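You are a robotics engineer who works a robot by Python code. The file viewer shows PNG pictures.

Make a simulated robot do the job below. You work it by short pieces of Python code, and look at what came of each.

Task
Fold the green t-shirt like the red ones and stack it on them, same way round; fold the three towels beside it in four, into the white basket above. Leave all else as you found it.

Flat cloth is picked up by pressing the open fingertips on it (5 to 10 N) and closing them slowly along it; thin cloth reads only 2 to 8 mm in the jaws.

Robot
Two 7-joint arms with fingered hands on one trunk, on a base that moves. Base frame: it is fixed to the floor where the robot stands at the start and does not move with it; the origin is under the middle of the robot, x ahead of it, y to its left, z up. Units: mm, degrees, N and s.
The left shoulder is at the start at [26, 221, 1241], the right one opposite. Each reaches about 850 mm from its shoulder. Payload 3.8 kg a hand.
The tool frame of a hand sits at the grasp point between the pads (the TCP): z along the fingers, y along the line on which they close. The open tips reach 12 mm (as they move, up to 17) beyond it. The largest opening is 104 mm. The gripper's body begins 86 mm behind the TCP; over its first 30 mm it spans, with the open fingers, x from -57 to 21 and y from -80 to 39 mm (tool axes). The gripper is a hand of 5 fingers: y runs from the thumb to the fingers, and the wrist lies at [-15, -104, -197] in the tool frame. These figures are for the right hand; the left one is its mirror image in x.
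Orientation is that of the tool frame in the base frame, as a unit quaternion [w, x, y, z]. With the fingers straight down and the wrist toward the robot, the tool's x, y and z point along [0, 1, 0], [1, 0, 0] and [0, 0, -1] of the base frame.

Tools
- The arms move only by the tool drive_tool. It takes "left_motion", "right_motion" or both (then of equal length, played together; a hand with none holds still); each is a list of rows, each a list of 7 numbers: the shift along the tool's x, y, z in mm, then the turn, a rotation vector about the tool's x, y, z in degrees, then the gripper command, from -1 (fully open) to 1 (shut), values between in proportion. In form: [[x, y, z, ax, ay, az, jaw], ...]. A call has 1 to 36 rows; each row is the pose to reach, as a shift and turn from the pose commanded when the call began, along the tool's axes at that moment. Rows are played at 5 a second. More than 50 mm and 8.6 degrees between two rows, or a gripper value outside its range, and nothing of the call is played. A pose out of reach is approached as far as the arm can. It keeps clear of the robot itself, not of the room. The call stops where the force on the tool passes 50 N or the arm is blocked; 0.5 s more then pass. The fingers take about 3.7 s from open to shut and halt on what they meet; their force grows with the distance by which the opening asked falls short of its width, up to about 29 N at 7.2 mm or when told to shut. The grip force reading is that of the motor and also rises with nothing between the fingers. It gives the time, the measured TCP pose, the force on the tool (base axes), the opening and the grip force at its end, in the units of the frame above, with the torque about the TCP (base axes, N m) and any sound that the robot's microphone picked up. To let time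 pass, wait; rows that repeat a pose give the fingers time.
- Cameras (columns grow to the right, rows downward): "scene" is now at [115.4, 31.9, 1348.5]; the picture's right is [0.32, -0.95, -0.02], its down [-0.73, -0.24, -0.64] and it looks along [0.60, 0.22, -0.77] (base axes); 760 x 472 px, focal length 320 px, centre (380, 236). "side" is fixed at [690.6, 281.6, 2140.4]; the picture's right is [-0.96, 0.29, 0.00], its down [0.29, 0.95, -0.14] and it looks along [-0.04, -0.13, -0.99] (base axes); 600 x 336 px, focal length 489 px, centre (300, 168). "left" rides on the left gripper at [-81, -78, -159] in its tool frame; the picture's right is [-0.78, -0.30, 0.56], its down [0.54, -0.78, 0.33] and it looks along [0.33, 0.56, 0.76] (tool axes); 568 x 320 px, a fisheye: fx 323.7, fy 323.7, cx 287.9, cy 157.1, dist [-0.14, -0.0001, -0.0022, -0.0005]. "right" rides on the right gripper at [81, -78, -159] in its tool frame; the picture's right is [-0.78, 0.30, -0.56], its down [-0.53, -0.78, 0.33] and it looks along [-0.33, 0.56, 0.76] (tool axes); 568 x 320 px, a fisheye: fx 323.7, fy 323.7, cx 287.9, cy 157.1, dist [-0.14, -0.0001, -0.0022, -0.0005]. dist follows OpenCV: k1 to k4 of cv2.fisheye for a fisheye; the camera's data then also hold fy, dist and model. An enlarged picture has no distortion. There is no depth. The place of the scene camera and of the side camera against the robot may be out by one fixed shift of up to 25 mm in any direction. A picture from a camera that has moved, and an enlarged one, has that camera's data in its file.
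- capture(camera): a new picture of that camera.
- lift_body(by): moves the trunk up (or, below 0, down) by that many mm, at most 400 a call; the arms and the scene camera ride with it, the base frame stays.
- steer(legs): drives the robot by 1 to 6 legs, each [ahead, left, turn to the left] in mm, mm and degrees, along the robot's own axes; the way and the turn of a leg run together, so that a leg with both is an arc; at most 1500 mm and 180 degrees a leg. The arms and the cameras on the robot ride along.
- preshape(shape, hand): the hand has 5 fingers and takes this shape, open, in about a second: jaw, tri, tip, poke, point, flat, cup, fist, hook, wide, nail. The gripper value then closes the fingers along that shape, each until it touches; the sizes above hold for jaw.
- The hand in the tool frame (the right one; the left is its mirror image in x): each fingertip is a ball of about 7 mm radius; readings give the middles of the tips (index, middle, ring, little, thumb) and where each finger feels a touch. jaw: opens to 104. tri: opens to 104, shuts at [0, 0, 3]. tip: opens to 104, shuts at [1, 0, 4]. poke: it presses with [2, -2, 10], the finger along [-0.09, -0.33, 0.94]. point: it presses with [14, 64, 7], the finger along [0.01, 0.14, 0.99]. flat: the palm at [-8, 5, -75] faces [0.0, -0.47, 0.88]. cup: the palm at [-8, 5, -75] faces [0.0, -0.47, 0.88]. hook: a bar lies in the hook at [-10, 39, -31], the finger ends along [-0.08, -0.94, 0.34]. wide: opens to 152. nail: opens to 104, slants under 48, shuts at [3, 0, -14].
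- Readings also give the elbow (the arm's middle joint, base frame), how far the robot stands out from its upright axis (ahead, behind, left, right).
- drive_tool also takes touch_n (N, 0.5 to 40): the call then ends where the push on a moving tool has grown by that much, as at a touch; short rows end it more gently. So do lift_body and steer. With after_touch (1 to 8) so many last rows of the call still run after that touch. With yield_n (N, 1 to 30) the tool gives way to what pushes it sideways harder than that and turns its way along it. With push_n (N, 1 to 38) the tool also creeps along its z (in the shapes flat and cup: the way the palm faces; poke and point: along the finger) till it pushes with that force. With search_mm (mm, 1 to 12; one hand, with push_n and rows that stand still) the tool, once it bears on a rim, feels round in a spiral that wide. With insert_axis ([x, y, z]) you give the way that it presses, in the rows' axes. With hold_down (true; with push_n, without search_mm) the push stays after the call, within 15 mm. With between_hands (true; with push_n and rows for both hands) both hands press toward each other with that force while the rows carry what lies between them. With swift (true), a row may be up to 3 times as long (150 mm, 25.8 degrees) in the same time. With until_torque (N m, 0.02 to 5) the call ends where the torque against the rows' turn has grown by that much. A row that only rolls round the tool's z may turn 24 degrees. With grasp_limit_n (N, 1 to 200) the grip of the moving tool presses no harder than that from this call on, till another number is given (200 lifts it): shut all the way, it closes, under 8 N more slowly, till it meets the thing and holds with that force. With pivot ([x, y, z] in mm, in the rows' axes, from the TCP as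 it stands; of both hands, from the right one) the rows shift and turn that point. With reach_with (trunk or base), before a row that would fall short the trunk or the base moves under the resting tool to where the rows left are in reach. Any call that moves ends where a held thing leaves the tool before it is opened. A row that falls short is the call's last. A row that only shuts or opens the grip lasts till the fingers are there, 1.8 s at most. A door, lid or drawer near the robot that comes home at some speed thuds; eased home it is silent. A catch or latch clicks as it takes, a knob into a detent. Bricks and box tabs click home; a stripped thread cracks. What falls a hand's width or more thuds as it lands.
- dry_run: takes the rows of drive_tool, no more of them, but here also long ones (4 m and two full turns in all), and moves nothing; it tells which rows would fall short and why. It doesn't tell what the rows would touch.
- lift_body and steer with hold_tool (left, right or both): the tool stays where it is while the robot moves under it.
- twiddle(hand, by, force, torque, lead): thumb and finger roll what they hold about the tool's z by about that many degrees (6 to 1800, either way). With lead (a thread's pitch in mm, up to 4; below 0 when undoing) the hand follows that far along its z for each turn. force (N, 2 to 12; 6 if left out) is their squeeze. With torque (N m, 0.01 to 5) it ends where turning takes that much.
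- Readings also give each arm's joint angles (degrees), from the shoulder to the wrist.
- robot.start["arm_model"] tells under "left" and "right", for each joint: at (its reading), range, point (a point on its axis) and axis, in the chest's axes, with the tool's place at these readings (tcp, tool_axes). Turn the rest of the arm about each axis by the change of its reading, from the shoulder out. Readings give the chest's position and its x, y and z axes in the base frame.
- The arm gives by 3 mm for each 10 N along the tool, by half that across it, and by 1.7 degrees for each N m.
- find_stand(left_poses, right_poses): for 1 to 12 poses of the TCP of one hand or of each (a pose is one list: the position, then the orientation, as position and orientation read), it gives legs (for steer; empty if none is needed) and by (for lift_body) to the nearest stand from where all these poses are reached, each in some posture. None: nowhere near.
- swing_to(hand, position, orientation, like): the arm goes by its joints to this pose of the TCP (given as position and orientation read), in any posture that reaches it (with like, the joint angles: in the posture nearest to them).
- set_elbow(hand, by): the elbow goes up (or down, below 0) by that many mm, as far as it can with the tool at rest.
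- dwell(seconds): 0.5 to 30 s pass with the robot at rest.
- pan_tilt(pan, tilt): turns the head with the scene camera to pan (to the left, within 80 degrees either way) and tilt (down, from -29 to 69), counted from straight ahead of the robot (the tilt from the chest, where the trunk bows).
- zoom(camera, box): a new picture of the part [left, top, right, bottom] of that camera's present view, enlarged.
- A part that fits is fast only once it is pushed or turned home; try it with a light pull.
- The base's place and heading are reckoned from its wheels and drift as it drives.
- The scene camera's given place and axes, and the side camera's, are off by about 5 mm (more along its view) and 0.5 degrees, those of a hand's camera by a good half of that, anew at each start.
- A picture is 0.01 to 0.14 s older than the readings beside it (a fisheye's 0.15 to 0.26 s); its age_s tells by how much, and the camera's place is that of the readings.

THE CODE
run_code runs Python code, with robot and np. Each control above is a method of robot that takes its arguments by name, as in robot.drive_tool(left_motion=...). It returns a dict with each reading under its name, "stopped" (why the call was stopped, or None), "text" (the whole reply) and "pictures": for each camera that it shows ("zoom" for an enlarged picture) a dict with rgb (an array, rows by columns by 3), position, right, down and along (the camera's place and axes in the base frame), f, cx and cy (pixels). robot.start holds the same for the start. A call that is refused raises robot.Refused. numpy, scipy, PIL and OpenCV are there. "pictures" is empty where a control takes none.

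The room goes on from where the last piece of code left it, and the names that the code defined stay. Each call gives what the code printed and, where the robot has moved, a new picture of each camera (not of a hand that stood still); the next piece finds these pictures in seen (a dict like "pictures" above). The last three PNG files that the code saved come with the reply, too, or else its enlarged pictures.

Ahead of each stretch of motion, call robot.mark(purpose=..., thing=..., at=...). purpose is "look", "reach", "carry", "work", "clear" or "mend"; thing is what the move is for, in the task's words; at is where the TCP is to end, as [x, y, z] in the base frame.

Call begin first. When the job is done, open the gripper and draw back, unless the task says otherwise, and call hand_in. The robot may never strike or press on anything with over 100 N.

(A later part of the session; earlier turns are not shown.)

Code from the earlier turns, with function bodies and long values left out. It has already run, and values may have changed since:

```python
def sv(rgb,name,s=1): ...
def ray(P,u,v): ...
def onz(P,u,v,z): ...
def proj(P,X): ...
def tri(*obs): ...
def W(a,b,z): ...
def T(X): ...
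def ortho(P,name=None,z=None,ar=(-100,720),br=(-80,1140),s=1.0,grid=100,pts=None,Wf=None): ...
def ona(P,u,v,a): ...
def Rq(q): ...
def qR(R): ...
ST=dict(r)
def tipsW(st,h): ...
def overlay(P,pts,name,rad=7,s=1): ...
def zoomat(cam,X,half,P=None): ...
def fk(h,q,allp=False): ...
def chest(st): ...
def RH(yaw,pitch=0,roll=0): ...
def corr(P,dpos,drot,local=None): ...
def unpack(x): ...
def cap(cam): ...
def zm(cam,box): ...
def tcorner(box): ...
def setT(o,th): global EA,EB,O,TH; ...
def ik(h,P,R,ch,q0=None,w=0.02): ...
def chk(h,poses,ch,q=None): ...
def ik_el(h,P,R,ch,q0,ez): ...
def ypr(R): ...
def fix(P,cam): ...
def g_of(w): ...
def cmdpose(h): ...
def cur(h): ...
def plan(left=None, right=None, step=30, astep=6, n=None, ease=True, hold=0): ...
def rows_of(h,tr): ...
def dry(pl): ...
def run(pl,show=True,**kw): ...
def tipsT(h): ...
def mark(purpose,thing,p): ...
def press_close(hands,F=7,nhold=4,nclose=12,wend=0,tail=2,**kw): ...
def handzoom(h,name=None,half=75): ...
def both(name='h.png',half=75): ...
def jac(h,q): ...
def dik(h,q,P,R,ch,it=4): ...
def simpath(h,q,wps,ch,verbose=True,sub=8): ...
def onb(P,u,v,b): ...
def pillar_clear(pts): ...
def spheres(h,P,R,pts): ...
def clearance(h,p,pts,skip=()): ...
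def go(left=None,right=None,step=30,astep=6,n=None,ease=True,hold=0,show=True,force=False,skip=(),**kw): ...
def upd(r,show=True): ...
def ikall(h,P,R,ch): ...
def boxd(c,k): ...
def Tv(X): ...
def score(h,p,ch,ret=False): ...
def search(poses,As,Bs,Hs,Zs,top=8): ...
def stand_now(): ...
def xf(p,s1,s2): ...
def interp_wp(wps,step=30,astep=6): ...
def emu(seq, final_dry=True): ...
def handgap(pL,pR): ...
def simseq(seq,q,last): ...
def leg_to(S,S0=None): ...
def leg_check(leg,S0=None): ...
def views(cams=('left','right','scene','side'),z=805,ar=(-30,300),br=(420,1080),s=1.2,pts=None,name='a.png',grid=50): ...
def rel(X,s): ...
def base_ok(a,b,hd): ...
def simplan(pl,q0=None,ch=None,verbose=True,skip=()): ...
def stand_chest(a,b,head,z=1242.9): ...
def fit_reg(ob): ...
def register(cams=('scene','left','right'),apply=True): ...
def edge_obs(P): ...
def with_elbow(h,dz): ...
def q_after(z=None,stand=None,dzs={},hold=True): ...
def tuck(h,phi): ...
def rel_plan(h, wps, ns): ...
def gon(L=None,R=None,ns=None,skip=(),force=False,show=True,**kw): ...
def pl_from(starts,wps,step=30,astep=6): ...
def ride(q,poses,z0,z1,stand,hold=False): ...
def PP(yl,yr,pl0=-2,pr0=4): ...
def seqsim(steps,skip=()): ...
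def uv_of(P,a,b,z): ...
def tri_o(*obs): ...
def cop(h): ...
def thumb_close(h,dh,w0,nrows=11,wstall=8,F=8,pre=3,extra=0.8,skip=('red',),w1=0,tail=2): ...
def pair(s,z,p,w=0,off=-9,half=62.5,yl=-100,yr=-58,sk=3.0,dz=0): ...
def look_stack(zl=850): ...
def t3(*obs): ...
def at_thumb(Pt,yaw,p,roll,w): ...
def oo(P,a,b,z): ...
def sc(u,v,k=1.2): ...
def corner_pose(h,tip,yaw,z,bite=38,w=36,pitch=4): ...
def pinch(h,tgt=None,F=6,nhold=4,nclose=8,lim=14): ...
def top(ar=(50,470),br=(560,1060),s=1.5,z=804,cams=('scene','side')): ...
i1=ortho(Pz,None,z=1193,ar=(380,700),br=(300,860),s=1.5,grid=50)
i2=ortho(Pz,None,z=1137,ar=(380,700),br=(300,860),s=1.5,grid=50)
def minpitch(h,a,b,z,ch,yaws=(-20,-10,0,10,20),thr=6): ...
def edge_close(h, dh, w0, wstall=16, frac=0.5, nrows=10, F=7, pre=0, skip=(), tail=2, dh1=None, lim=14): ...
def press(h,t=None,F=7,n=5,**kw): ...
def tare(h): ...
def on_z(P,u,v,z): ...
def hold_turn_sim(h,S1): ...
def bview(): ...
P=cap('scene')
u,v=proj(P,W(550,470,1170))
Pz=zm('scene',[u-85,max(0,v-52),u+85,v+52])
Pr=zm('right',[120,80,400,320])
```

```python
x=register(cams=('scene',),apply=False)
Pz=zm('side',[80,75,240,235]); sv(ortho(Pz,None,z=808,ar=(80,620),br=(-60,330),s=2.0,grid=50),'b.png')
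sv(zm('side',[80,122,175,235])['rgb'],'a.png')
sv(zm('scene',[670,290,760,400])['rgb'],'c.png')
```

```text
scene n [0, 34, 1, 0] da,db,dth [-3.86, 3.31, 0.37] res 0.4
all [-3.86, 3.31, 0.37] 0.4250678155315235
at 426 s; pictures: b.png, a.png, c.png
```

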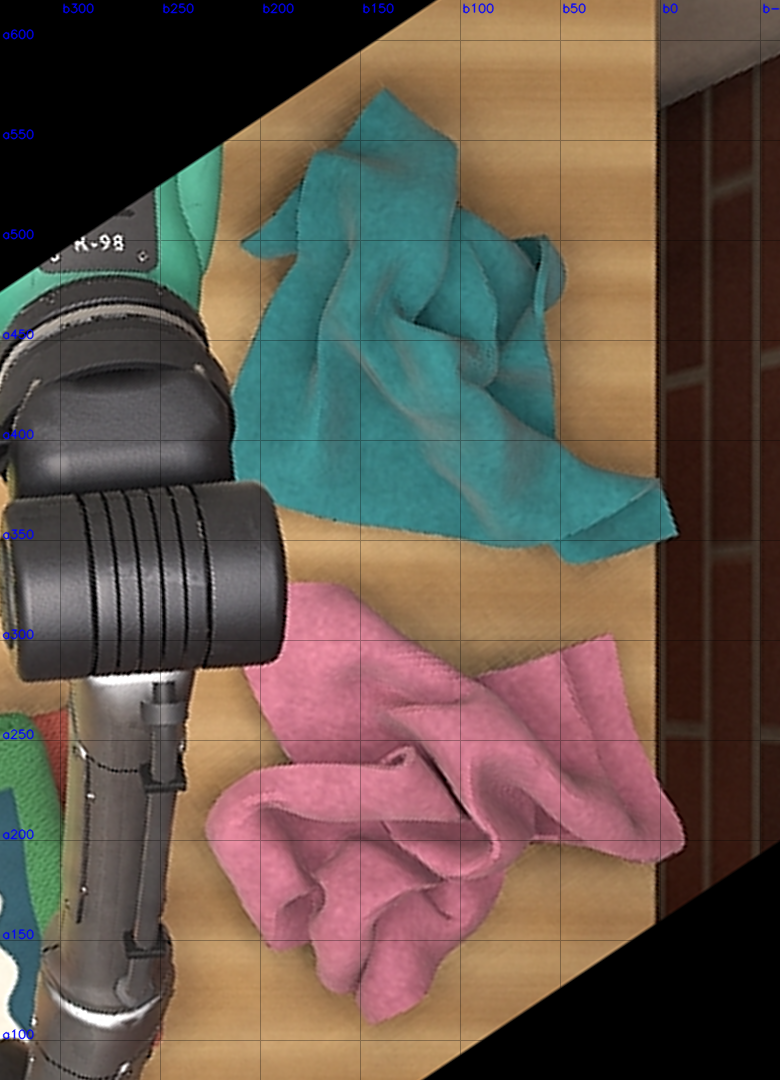

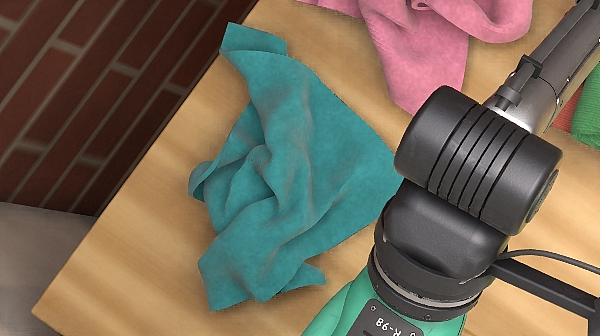

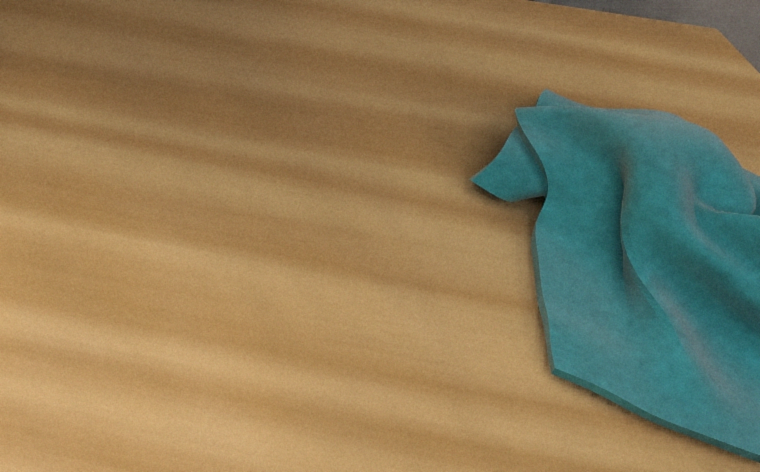

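```python
cp_=corner_pose('right',(385,226),-45,850); print(np.round(cp_))
Rin=[(370,410,1262,-5,20,0,36),(315,340,1140,-18,10,0,36),(340,260,960,-36,4,0,36),cp_]
pin=list(cp_); pin[2]=815
tow=[(410,240,860,-45,4,0,0),(430,400,875,-35,4,0,0),(430,600,875,-15,4,0,0),(410,760,870,5,4,0,0),(400,850,850,15,4,0,0)]
seqsim([('move',None,Rin),('move',None,[tuple(pin)]),('move',None,tow)])
```

```text
[396. 219. 850. -45.   4.   0.  36.]
-- move 
sim r err 0 limit margin 10(j6) end q [ 11  32  44  67  -1 -59  26] elb [   2  427 1031] {'pillar': (7, 'upper'), 'shelf': (59, 'hand0'), 'basket': (63, 'hand0'), 'red': (68, 'hand3'), 'bskR': (63, 'hand0')}
sim l err 0 limit margin 33(j4) end q [ 24  55 -24 110  56 -62   7] elb [-335 1204 1108] {}
   NOT OK
-- move 
sim r err 0 limit margin 54(j2) end q [ 12  32  43  61  -2 -53  27] elb [   5  431 1031] {'pillar': (48, 'upper'), 'table': (38, 'hand0'), 'red': (53, 'hand2')}
sim l err 0 limit margin 33(j4) end q [ 24  55 -24 110  56 -62   7] elb [-335 1204 1108] {}
-- move 
sim r err 0 limit margin 22(j2) end q [ 28   0  -7  74 -10 -61  20] elb [  13  628 1013] {'pillar': (53, 'upper'), 'shelf': (43, 'hand6'), 'basket': (62, 'hand6'), 'table': (38, 'hand0'), 'red': (53, 'hand2'), 'red2': (60, 'upper'), 'bskR': (68, 'hand6')}
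sim l err 0 limit margin 33(j4) end q [ 24  55 -24 110  56 -62   7] elb [-335 1204 1108] {}
at 426 s; pictures: none, as the robot has not moved
```

```python
for Rin in ([(455,340,1275,-8,20,0,36),(430,230,1235,-20,18,0,36),(415,195,1060,-35,10,0,36),cp_],
            [(440,340,1275,-15,16,0,36),(420,235,1225,-35,10,0,36),(410,205,1050,-42,4,0,36),cp_],
            [(465,340,1275,-10,14,0,36),(450,225,1235,-30,10,0,36),(430,195,1050,-42,4,0,36),cp_]):
    seqsim([('move',None,Rin)])
```

```text
-- move 
sim r err 0 limit margin 24(j6) end q [ 11  32  44  67  -1 -59  26] elb [   2  426 1032] {'pillar': (30, 'upper'), 'shelf': (14, 'hand4'), 'basket': (23, 'hand4'), 'bskR': (22, 'hand4')}
sim l err 0 limit margin 33(j4) end q [ 24  55 -24 110  56 -62   7] elb [-335 1204 1108] {}
-- move 
sim r err 0 limit margin 21(j6) end q [  7  35  39  67   3 -59  31] elb [  -5  410 1038] {'pillar': (22, 'upper'), 'shelf': (3, 'hand4'), 'basket': (9, 'hand4'), 'bskR': (8, 'hand4')}
sim l err 0 limit margin 33(j4) end q [ 24  55 -24 110  56 -62   7] elb [-335 1204 1108] {}
   NOT OK
-- move 
sim r err 0 limit margin 24(j6) end q [  5  38  37  67   6 -58  34] elb [  -9  398 1044] {'pillar': (16, 'upper'), 'shelf': (-9, 'hand4'), 'basket': (4, 'hand4'), 'bskR': (2, 'hand4')}
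sim l err 0 limit margin 33(j4) end q [ 24  55 -24 110  56 -62   7] elb [-335 1204 1108] {}
   NOT OK
at 426 s; pictures: none, as the robot has not moved
```

```python
for Rin in ([(450,330,1280,-3,22,0,36),(420,200,1235,-8,22,0,36),(395,165,1050,-15,14,0,36),(392,200,920,-35,6,0,36),cp_],
            [(445,330,1280,0,26,0,36),(410,210,1235,-5,28,0,36),(390,180,1050,-12,18,0,36),(392,205,920,-33,8,0,36),cp_]):
    seqsim([('move',None,Rin)])
seqsim([('elbow','right',-35),('move',None,[(380,410,1262,-5,24,0,36),(325,340,1140,-15,16,0,36),(345,260,960,-33,6,0,36),cp_])])
```

```text
-- move 
sim r err 0 limit margin 24(j6) end q [ 18  26  52  67  -9 -58  17] elb [  19  459 1026] {'pillar': (28, 'upper'), 'shelf': (46, 'hand4'), 'basket': (64, 'hand4'), 'bskR': (63, 'hand4')}
sim l err 0 limit margin 33(j4) end q [ 24  55 -24 110  56 -62   7] elb [-335 1204 1108] {}
-- move 
sim r err 0 limit margin 24(j6) end q [ 20  25  54  67 -11 -58  15] elb [  24  467 1026] {'pillar': (27, 'upper'), 'shelf': (54, 'hand4')}
sim l err 0 limit margin 33(j4) end q [ 24  55 -24 110  56 -62   7] elb [-335 1204 1108] {}
-- elbow right
   right 0 [ 57.  37.  23.  88.  14. -98.  -9.] [ 135.4  476.2 1153.7]
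-- move 
sim r err 0 limit margin 8(j6) end q [ 24  23  59  67 -15 -57  10] elb [  34  483 1027] {'shelf': (53, 'hand0'), 'basket': (58, 'hand0'), 'red': (68, 'hand3'), 'red2': (65, 'upper'), 'bskR': (58, 'hand0')}
sim l err 0 limit margin 33(j4) end q [ 24  55 -24 110  56 -62   7] elb [-335 1204 1108] {}
at 426 s; pictures: none, as the robot has not moved
```

```python
mark('reach','teal towel',(396,219,815))
r=upd(robot.set_elbow(hand='right',by=-22),False); print(T(ST['right_elbow']))
r=go(None,[(385,410,1265,-5,28,0,36),(330,340,1140,-15,20,0,36),(348,260,960,-33,7,0,36),cp_],step=36)
top(ar=(300,480),br=(120,300),s=3.5,z=804,cams=('right',))
handzoom('right','h.png',half=80)
print(tipsT('right'))
```

```text
[ 117.7  427.5 1160. ]
sim r err 0 limit margin 17(j6) end q [ 18  27  51  67  -8 -58  18] elb [  16  454 1026] {'pillar': (51, 'upper'), 'shelf': (52, 'hand0'), 'basket': (58, 'hand0'), 'red': (68, 'hand3'), 'bskR': (57, 'hand0')}
dry: 18 rows; every row is in reach
t 431.7 stopped: None
  l T [ 107.3 1186.5  975.3] ypr [ 0.8  4.  -0.3] F [-0.4  0.   0. ] w 34.8 g 0.0 q [ 26  54 -24 109  56 -62   6] elb [-336 1201 1105]
  r T [395.5 218.4 850. ] ypr [-44.9   4.   -0.1] F [-0.2 -0.2  0.2] w 36.5 g 0.0 q [ 19  26  52  67  -9 -58  17] elb [  19  459 1025]
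[[416.8 205.1 847.6]
 [405.3 193.  847.9]
 [393.7 180.7 852. ]
 [383.6 169.5 864.3]
 [378.1 234.8 846.2]]
at 432 s; pictures: scene, right, side, a.png, h.png
```

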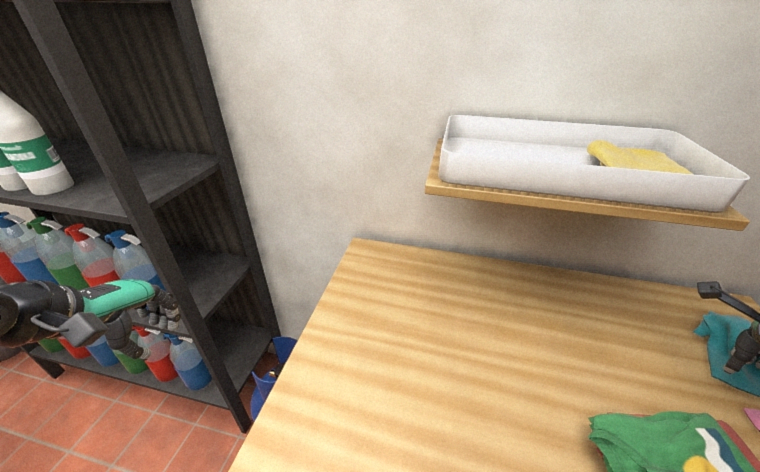

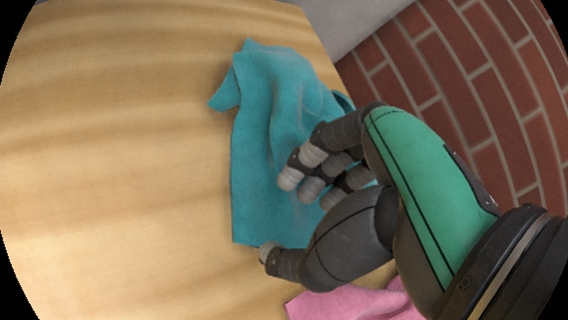

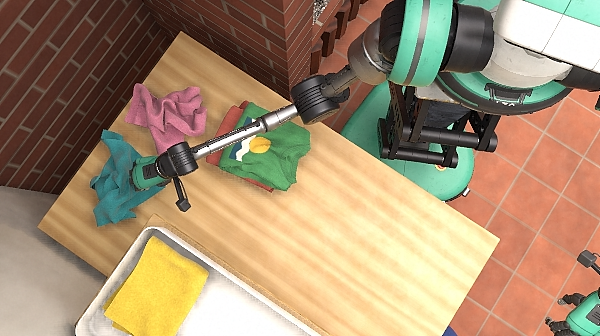

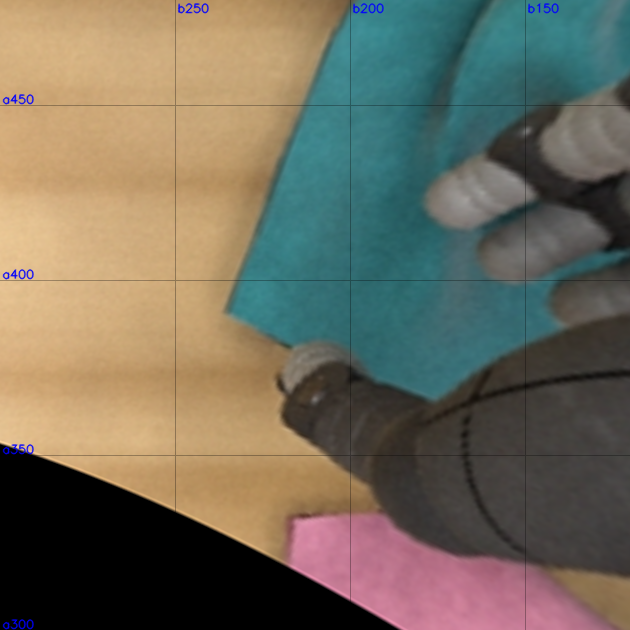

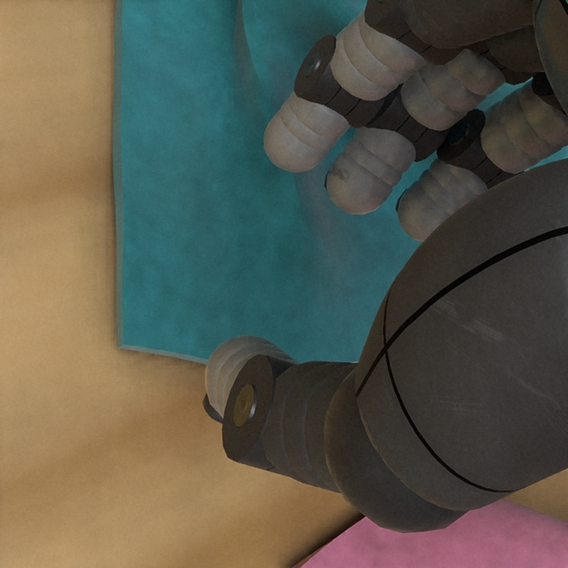

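```python
tp=corner_pose('right',(391,235),-54,820); print(np.round(tp,1))
r=go(None,[tp],step=15,show=False)
mark('work','teal towel',tp)
r=pinch('right'); print(r['stopped'])
handzoom('right','h.png',half=60)
```

```text
[400.7 226.  820.  -54.    4.    0.   36. ]
sim r err 0 limit margin 48(j2) end q [ 23  25  51  60 -21 -55  31] elb [  32  472 1029] {'table': (43, 'hand0'), 'red': (63, 'hand2')}
dry: 4 rows; every row is in reach
t 436.9 stopped: None
  l T [ 106.7 1186.8  975.4] ypr [ 0.8  4.  -0.3] F [-0.3  0.1 -0.2] w 34.8 g 0.1 q [ 26  54 -24 109  56 -62   6] elb [-336 1201 1105]
  r T [402.  223.5 808.2] ypr [-54.1   4.4   0.2] F [-0.8 -1.7  6.2] w 11.6 g 14.2 q [ 23  26  51  57 -21 -52  32] elb [  34  470 1031]
[[6.5, 10.5, 2.9], [-11.8, 12.2, 2.9], [-28.1, 8.4, 0.0], [-42.3, 9.6, -11.9], [1.1, -5.1, 0.1]]
None
at 437 s; pictures: scene, right, side, h.png
```

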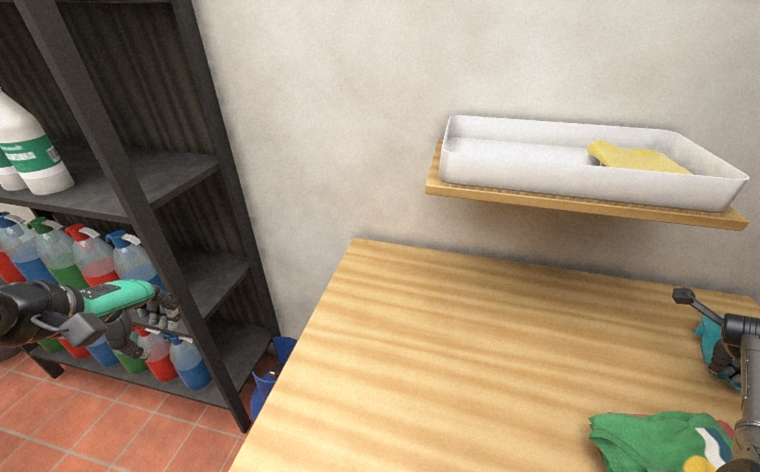

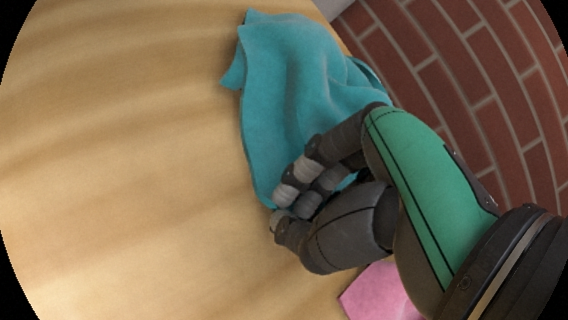

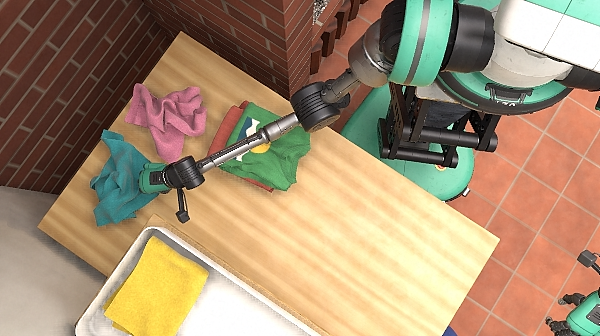

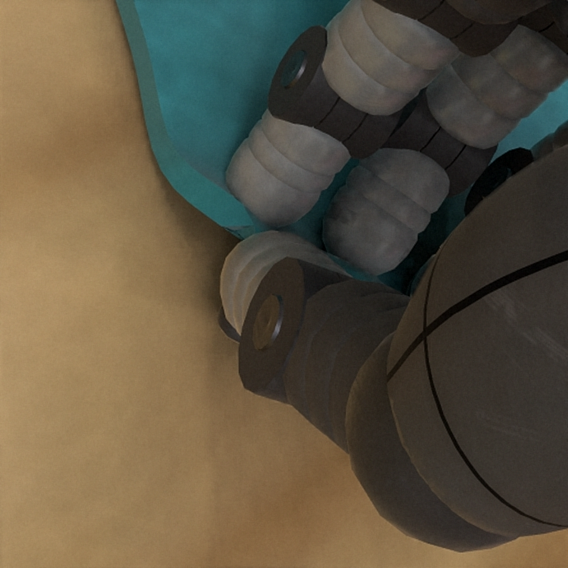

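```python
mark('carry','teal towel',(400,800,850))
r=go(None,[(404,228,835,-54,4,0,0),(412,265,862,-52,4,0,0)],step=16)
print(r['stopped'],ST['right_fingertips'])
handzoom('right','h.png',half=70)
sv(zm('side',[80,122,215,235])['rgb'],'a.png')
```

```text
sim r err 0 limit margin 44(j2) end q [ 24  22  48  70 -21 -63  29] elb [  32  491 1024] {'shelf': (45, 'hand6'), 'basket': (66, 'hand6'), 'table': (37, 'hand0'), 'red': (61, 'hand2'), 'bskR': (66, 'hand6')}
dry: 7 rows; every row is in reach
t 438.7 stopped: None
  l T [ 107.4 1186.5  975.3] ypr [ 0.8  4.  -0.3] F [-0.6  0.1 -0.2] w 34.8 g 0.0 q [ 26  54 -24 109  56 -62   6] elb [-336 1201 1105]
  r T [412.6 266.6 859.4] ypr [-52.    3.5  -0.2] F [ 0.1 -0.6 -0.3] w 7.8 g 13.6 q [ 24  22  48  70 -21 -64  29] elb [  33  492 1024]
None [[6.0, 11.1, 4.1], [-11.7, 11.1, 2.5], [-27.6, 6.1, 0.1], [-43.3, 7.2, -11.1], [1.1, -5.3, 1.1]]
at 439 s; pictures: scene, right, side, h.png, a.png
```

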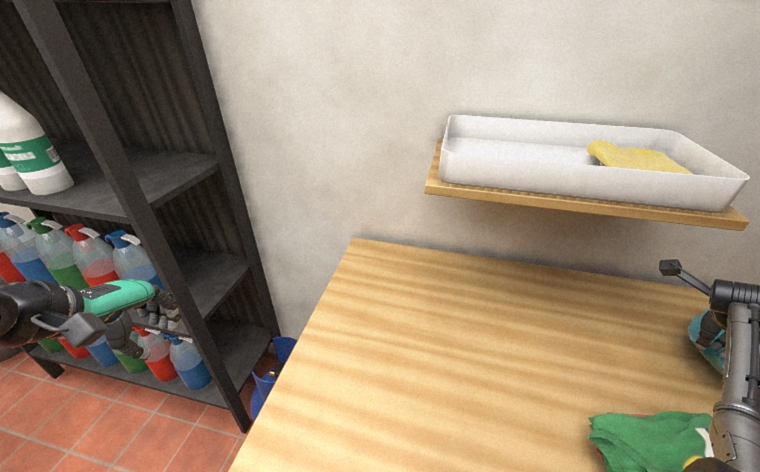

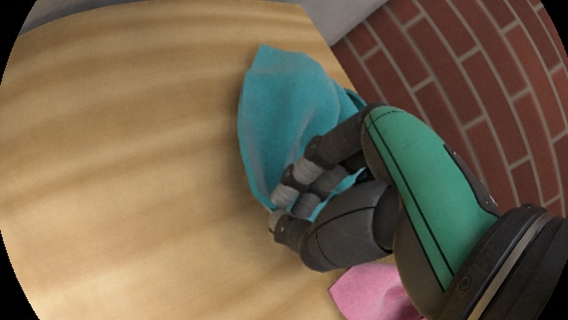

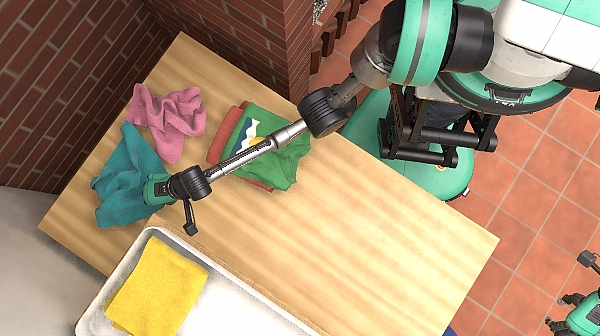

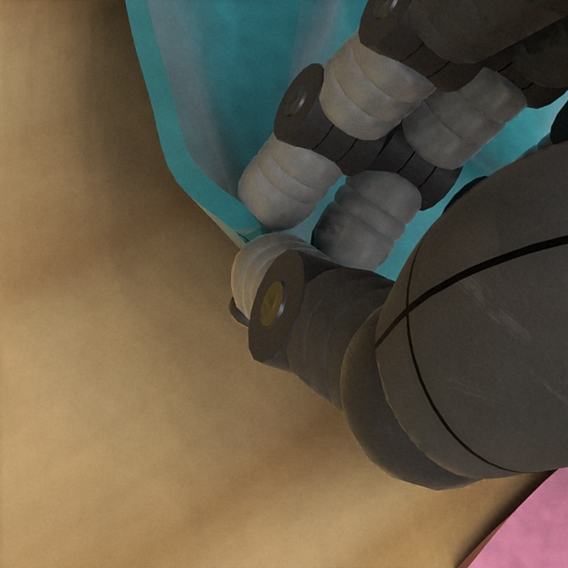

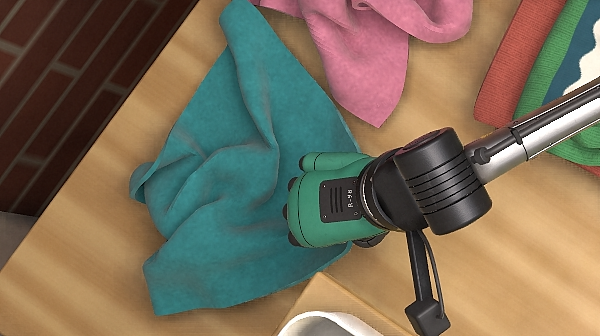

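```python
r=go(None,[(428,400,862,-40,5,0,0),(432,600,862,-22,6,0,0),(420,790,858,-4,6,0,0)],step=30)
print(r['stopped'],ST['right_fingertips'])
top(ar=(50,680),br=(200,1060),s=1.0)
```

```text
sim r err 0 limit margin 12(j2) end q [ 28 -11   9  76 -32 -61  27] elb [ -12  666 1015] {'shelf': (45, 'hand6'), 'basket': (66, 'hand6'), 'red2': (62, 'upper'), 'bskR': (69, 'hand6')}
dry: 19 rows; every row is in reach
t 443.3 stopped: None
  l T [ 107.4 1186.5  975.3] ypr [ 0.8  4.  -0.3] F [-0.7 -0.1  0.1] w 34.8 g 0.1 q [ 26  54 -24 109  56 -62   6] elb [-336 1201 1105]
  r T [420.2 790.9 857.7] ypr [-3.8  6.4  0. ] F [ 0.1 -0.2 -0.3] w 7.0 g 13.3 q [ 30  11 -17  76 -13 -68  47] elb [  35  582 1018]
None [[6.0, 11.1, 4.1], [-10.4, 10.1, 2.9], [-27.5, 5.7, -0.4], [-43.3, 7.2, -11.1], [3.0, -5.0, 1.1]]
at 444 s; pictures: scene, right, side, a.png
```

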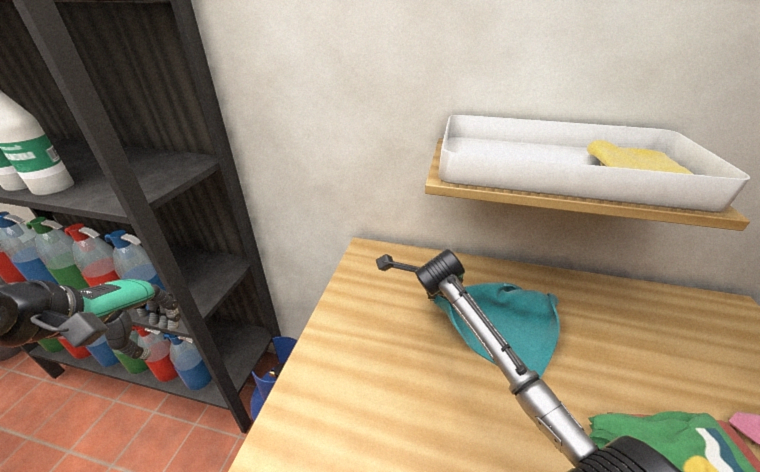

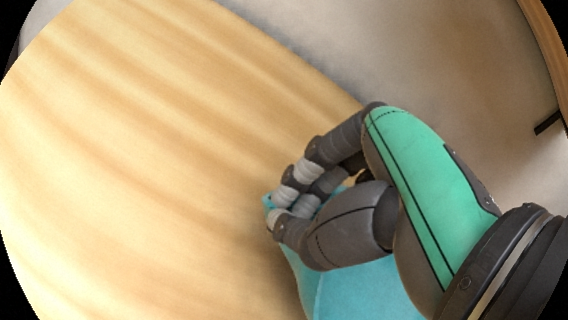

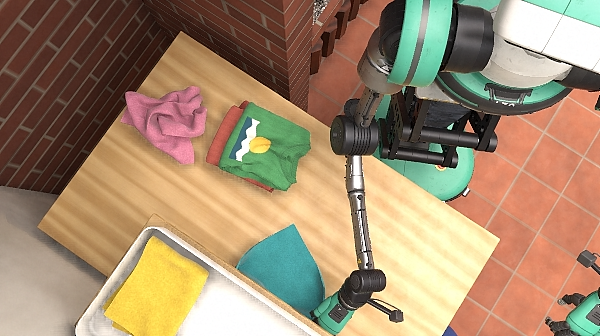

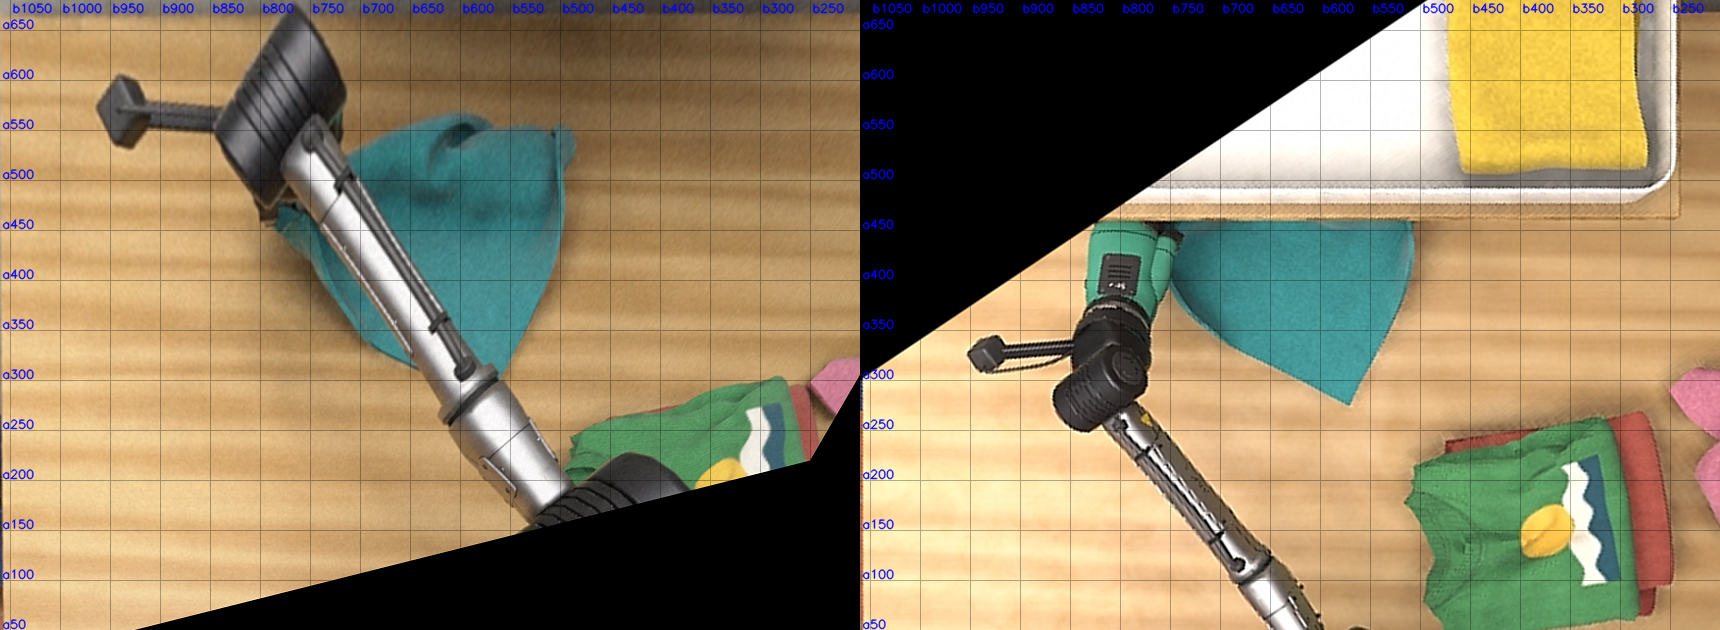

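```python
sv(zm('scene',[420,260,590,390])['rgb'],'a.png')
sv(zm('side',[220,210,350,336])['rgb'],'b.png')
print(stand_now())
```

```text
(np.float64(-241.53794725693444), np.float64(746.2222902289722), np.float64(25.764754782547975))
at 444 s; pictures: a.png, b.png
```

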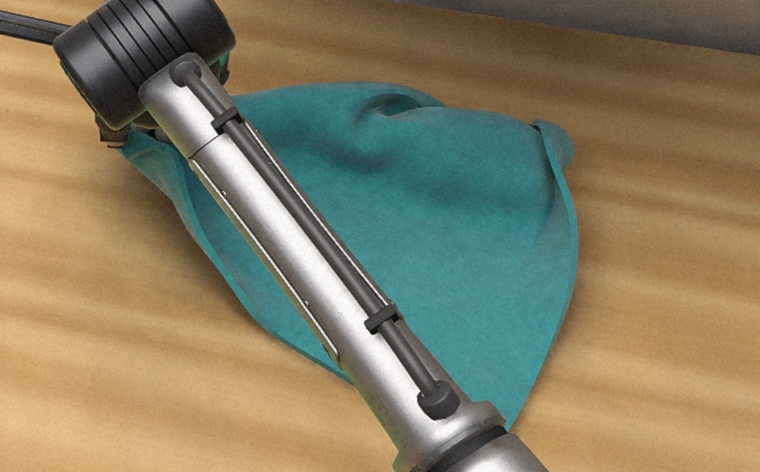

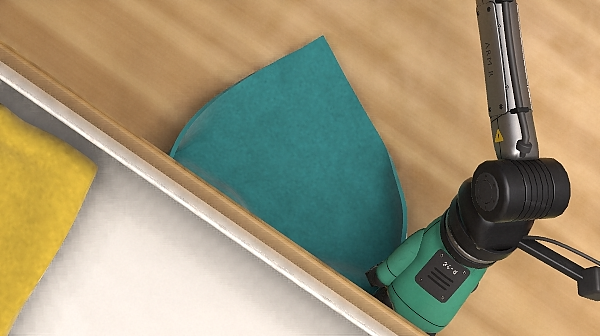

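```python
S6=(-245,745,6)
Ls=[(345,915,850,-65,4,0,36)]
def pr(a,z,p,yw=12,bc=835,sp=262,w=0): return (a,bc+sp/2,z,-yw,p,0,w),(a,bc-sp/2,z,yw,p,0,w)
path=[pr(290,900,4,25),pr(320,1060,15,18),pr(335,1200,28,15),pr(352,1175,28,15),pr(265,1075,15,12),pr(185,990,2,10),pr(255,930,-14,10),pr(335,826,-26,10)]
seqsim([('move',None,[(385,860,850,-10,6,0,0),(345,905,824,-20,6,0,0)]),
 ('move',None,[(335,860,880,-5,6,0,36),(270,700,880,15,4,0,36)]),
 ('leg',S6),
 ('move',[(300,970,900,-45,4,0,36),(345,900,815,-62,4,0,36)],[(260,620,860,20,4,0,36),(252,640,815,25,4,0,36)]),
 ('move',[p[0] for p in path[:4]],[p[1] for p in path[:4]]),
 ('move',[p[0] for p in path[4:6]],[p[1] for p in path[4:6]]),
 ('move',[p[0] for p in path[6:]],[p[1] for p in path[6:]])])
```

```text
-- move 
sim r err 0 limit margin 15(j2) end q [ 35  -8 -25  58 -34 -78  75] elb [  14  680 1034] {'table': (48, 'hand0')}
sim l err 0 limit margin 33(j4) end q [ 24  55 -24 110  56 -62   7] elb [-335 1204 1107] {}
-- move 
sim r err 0 limit margin 15(j2) end q [ -6  28  -7 121   7 -71  31] elb [ -74  434 1000] {'pillar': (39, 'upper'), 'table': (48, 'hand0'), 'red2': (63, 'upper')}
sim l err 0 limit margin 33(j4) end q [ 24  55 -24 110  56 -62   7] elb [-335 1204 1107] {}
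-- leg (-245, 745, 6)
   base gap 76 {'pillar': (0, 'right', 'upper'), 'red2': (26, 'right', 'hand0')}
   {'right': [221, 529, 880, -5, 4, 0, 36], 'left': [232, 1041, 975, -19, 4, 0, 36]}
-- move 
sim l err 0 limit margin 33(j4) end q [ 53  12 -41  37  77 -58 -70] elb [ -13 1032 1094] {'table': (38, 'hand0')}
sim r err 0 limit margin 22(j4) end q [  8  27 -23 102  21 -55   9] elb [-134  413  999] {'pillar': (0, 'upper'), 'table': (38, 'hand0'), 'red2': (26, 'hand0')}
   NOT OK
-- move 
sim l err 0 limit margin 34(j4) end q [ 50  37 -27 104  42 -63  16] elb [ -68 1152 1119] {'table': (38, 'hand0')}
sim r err 0 limit margin 27(j4) end q [ 42  14 -21 112  10 -81  20] elb [  11  490 1060] {'pillar': (19, 'upper'), 'shelf': (44, 'hand0'), 'basket': (45, 'hand0'), 'table': (38, 'hand0'), 'red2': (60, 'hand2')}
-- move 
sim l err 0 limit margin 17(j4) end q [ 24  51 -29 126  39 -76  31] elb [-172 1193 1089] {}
sim r err 0 limit margin 14(j4) end q [ 16  17 -30 129   3 -98  31] elb [-99 468 992] {'basket': (45, 'hand0')}
-- move 
sim l err 0 limit margin 17(j4) end q [ 61   7 -46  30  43 -69  -1] elb [  12 1010 1127] {'table': (28, 'hand0')}
sim r err 0 limit margin 14(j4) end q [ 48   1 -26  47  16 -79  15] elb [  28  562 1079] {'shelf': (59, 'hand5'), 'table': (28, 'hand0')}
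sim arms gap 49 ('hand4', 'hand4', 8)
at 444 s; pictures: none, as the robot has not moved
```

```python
mark('carry','teal towel',(340,905,820))
r=go(None,[(385,860,852,-10,6,0,0),(345,905,832,-18,6,0,0),(338,912,818,-20,6,0,0)],step=24,show=False)
mark('clear','teal towel',(335,905,890))
r=gon(None,[(338,914,819,-20,6,0,26),(334,918,850,-16,6,0,34),(328,900,895,0,6,0,36)],[4,2,3],show=False)
seqsim([('leg',(-245,745,6))])
top(ar=(120,620),br=(500,1060),s=1.4)
```

```text
sim r err 0 limit margin 14(j2) end q [ 36  -8 -26  56 -34 -77  77] elb [  11  685 1037] {'table': (42, 'hand0')}
dry: 9 rows; every row is in reach
sim r err 0 limit margin 20(j2) end q [ 34  10 -38  84 -11 -83  61] elb [  44  602 1028] {'table': (43, 'hand0')}
dry: 9 rows; every row is in reach
-- leg (-245, 745, 6)
   base gap 76 {}
   {'left': [232, 1041, 976, -19, 4, 0, 36], 'right': [343, 697, 895, -20, 6, 0, 36]}
at 448 s; pictures: scene, right, side, a.png
```

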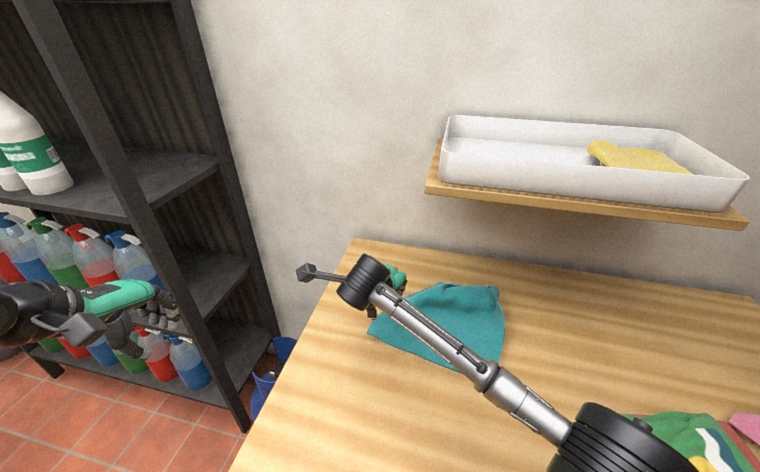

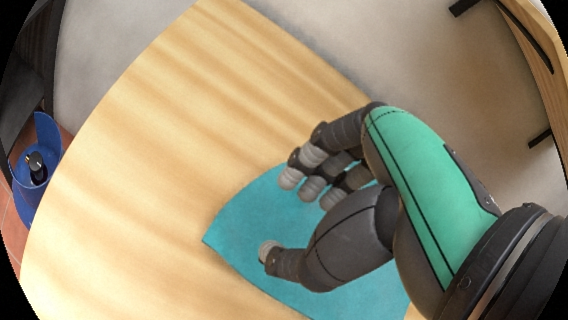

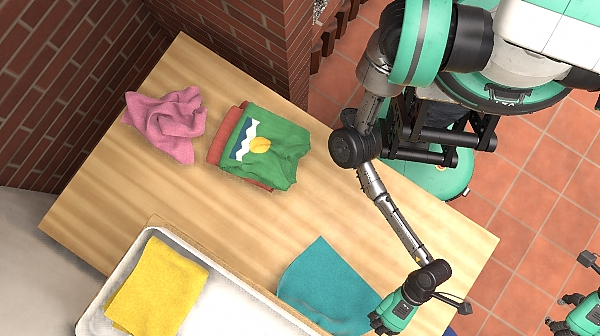

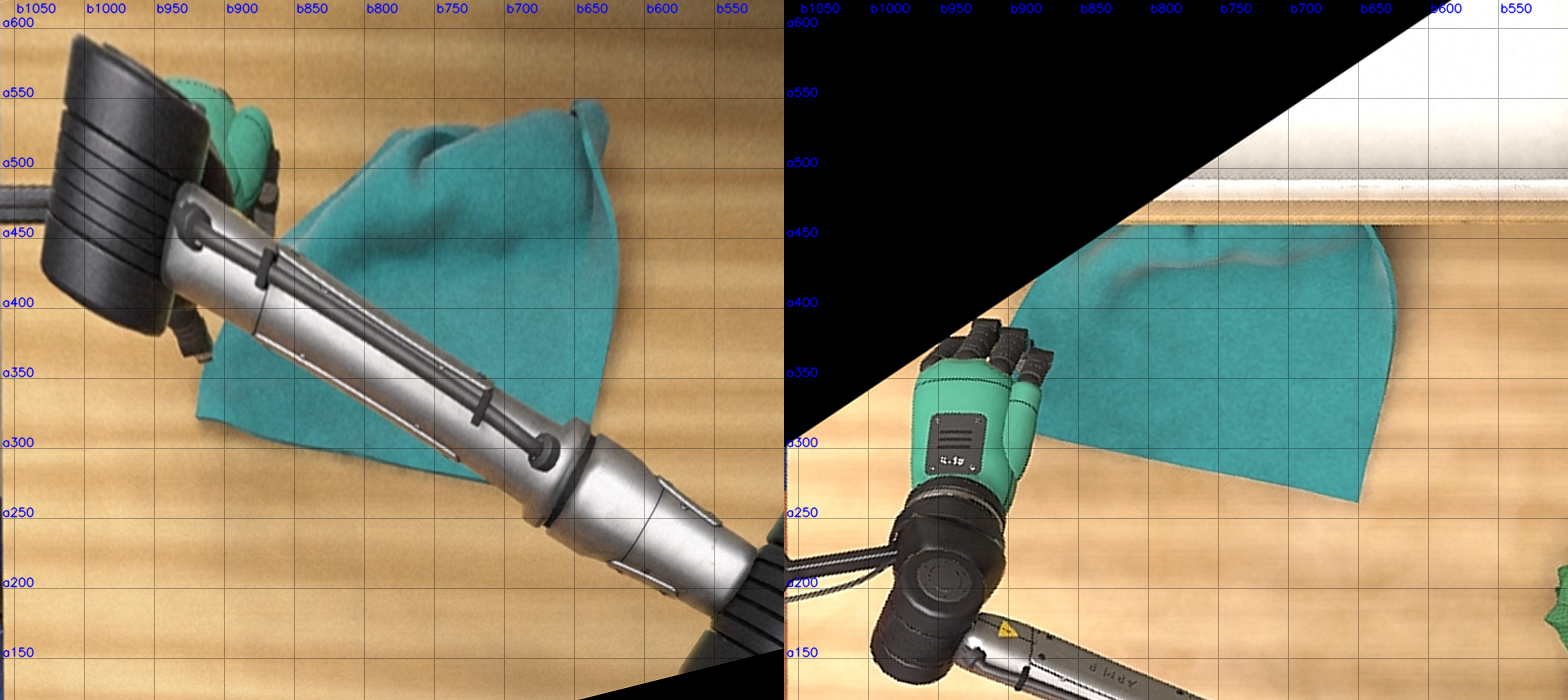

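```python
mark('reach','teal towel',(275,655,815))
r=upd(robot.steer(legs=[[0,0,-20]])); print(stand_now())
x=register(apply=False)
top(ar=(120,620),br=(500,1060),s=1.4)
```

```text
t 449.5 stopped: None
  l T [ 242.6 1030.9  975.4] ypr [-20.1   4.1  -0.2] F [-0.5 -0.1 -0.1] w 34.8 g 0.0 q [ 26  54 -24 109  56 -62   6] elb [-166 1203 1105]
  r T [346.  683.7 894.1] ypr [-21.1   6.    0. ] F [-0.  -0.6 -0.1] w 37.0 g 0.1 q [ 36  13 -42  84  -8 -83  64] elb [ -19  497 1034]
(np.float64(-247.93405304803414), np.float64(745.4875585030611), np.float64(5.1647547825479805))
scene n [0, 33, 6, 12] da,db,dth [-3.15, 0.6, -0.05] res 0.8
left n [2, 35, 0, 0] da,db,dth [7.28, -17.37, -1.5] res 1.2
all [-3.01, 0.66, -0.2] 1.8876810162344249
at 450 s; pictures: scene, right, left, side, a.png
```

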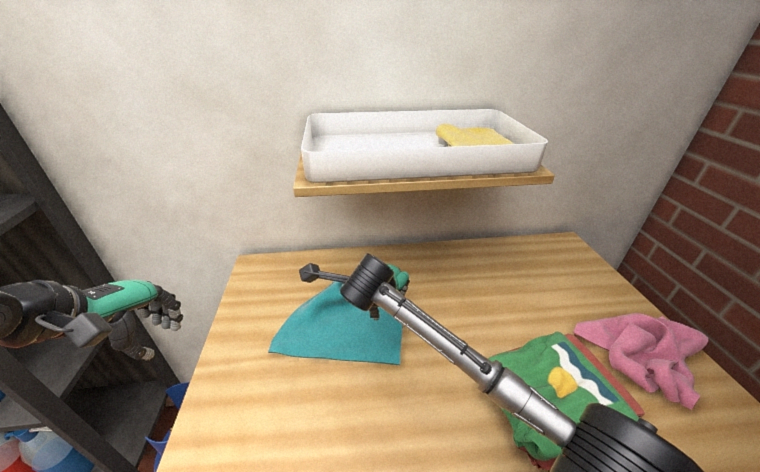

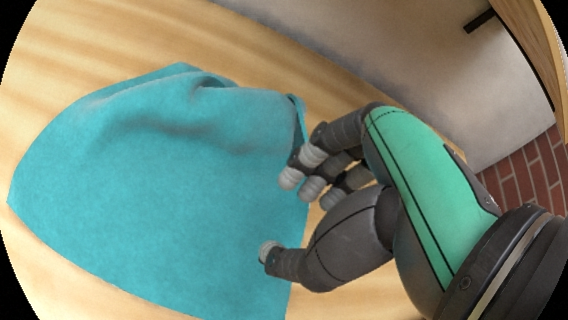

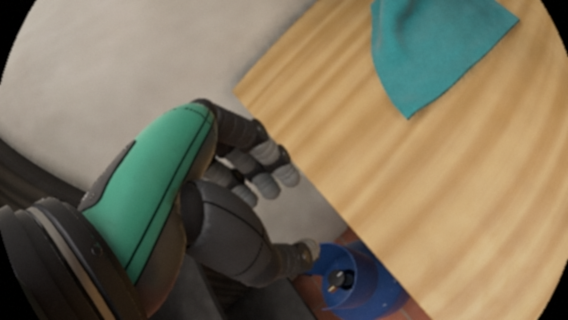

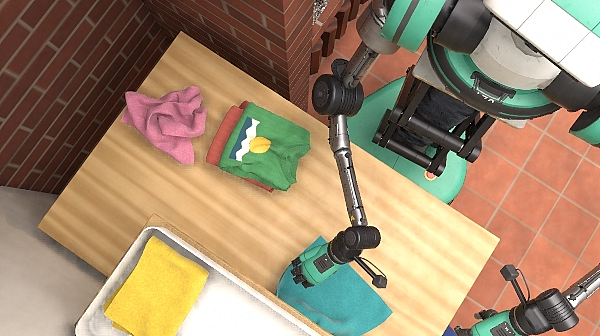

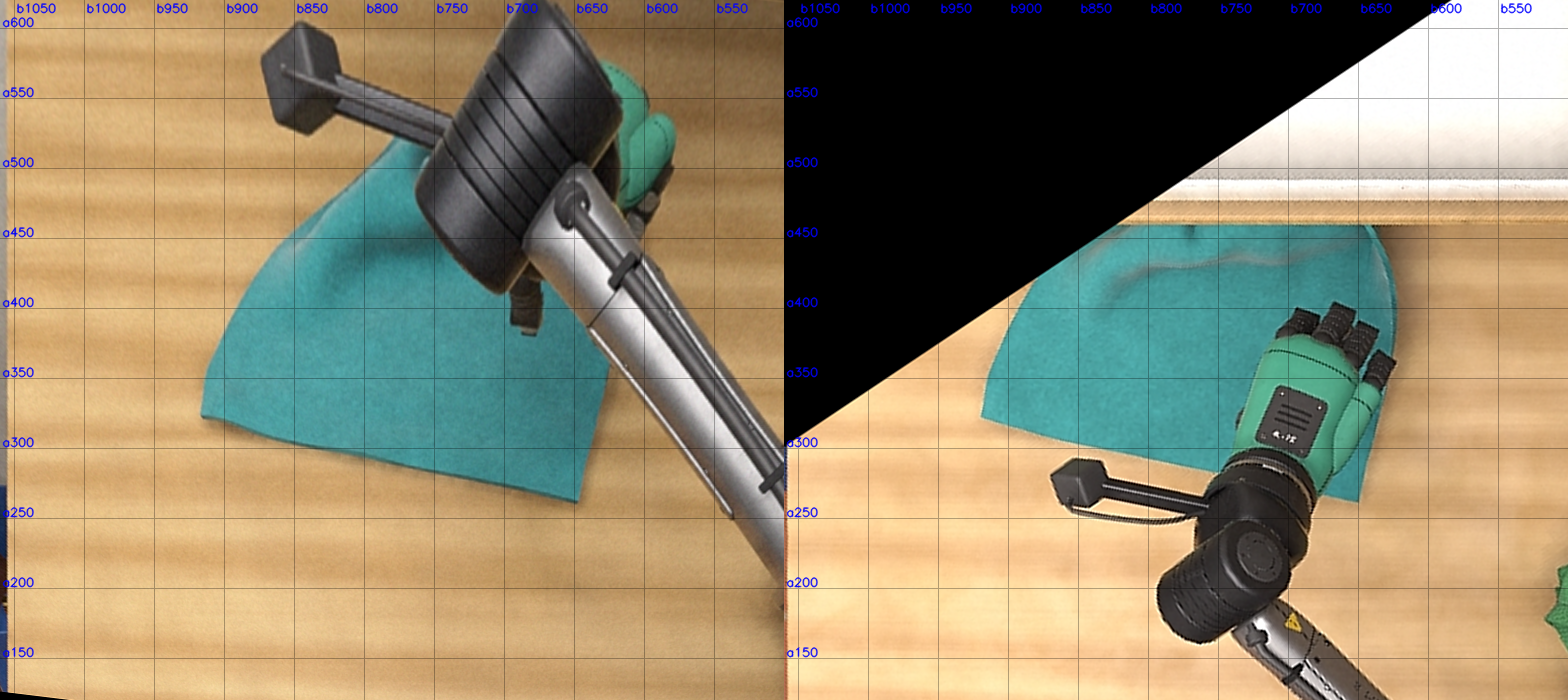

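```python
cl=corner_pose('left',(322,917),-54,842,bite=40,w=38); cr=corner_pose('right',(262,648),31,842,bite=40,w=38)
r=go([(290,970,910,-38,4,0,38),cl],[(300,662,880,8,5,0,38),cr],step=28,astep=7)
i1=ortho(handzoom('left',half=85),None,z=804,ar=(270,390),br=(850,970),s=4.5,grid=20); i2=ortho(handzoom('right',half=85),None,z=804,ar=(215,335),br=(595,715),s=4.5,grid=20)
sv(np.hstack([i1,i2]),'a.png'); both()
print(tipsT('left'),tipsT('right'))
```

```text
sim l err 0 limit margin 36(j4) end q [ 44  23 -41  62  70 -56 -48] elb [ -49 1078 1070] {'table': (65, 'hand0')}
sim r err 0 limit margin 33(j6) end q [ 27  39 -44  99  33 -51  17] elb [ -69  369 1051] {'pillar': (-25, 'upper'), 'table': (65, 'hand0')}
Traceback (most recent call last):
  File "code233", line 2, in <module>
    r=go([(290,970,910,-38,4,0,38),cl],[(300,662,880,8,5,0,38),cr],step=28,astep=7)
  File "code32", line 41, in go
    if not ok and not force: raise RuntimeError('too near the room')
                             ^^^^^^^^^^^^^^^^^^^^^^^^^^^^^^^^^^^^^^^
RuntimeError: too near the room
at 450 s; pictures: none, as the robot has not moved
```

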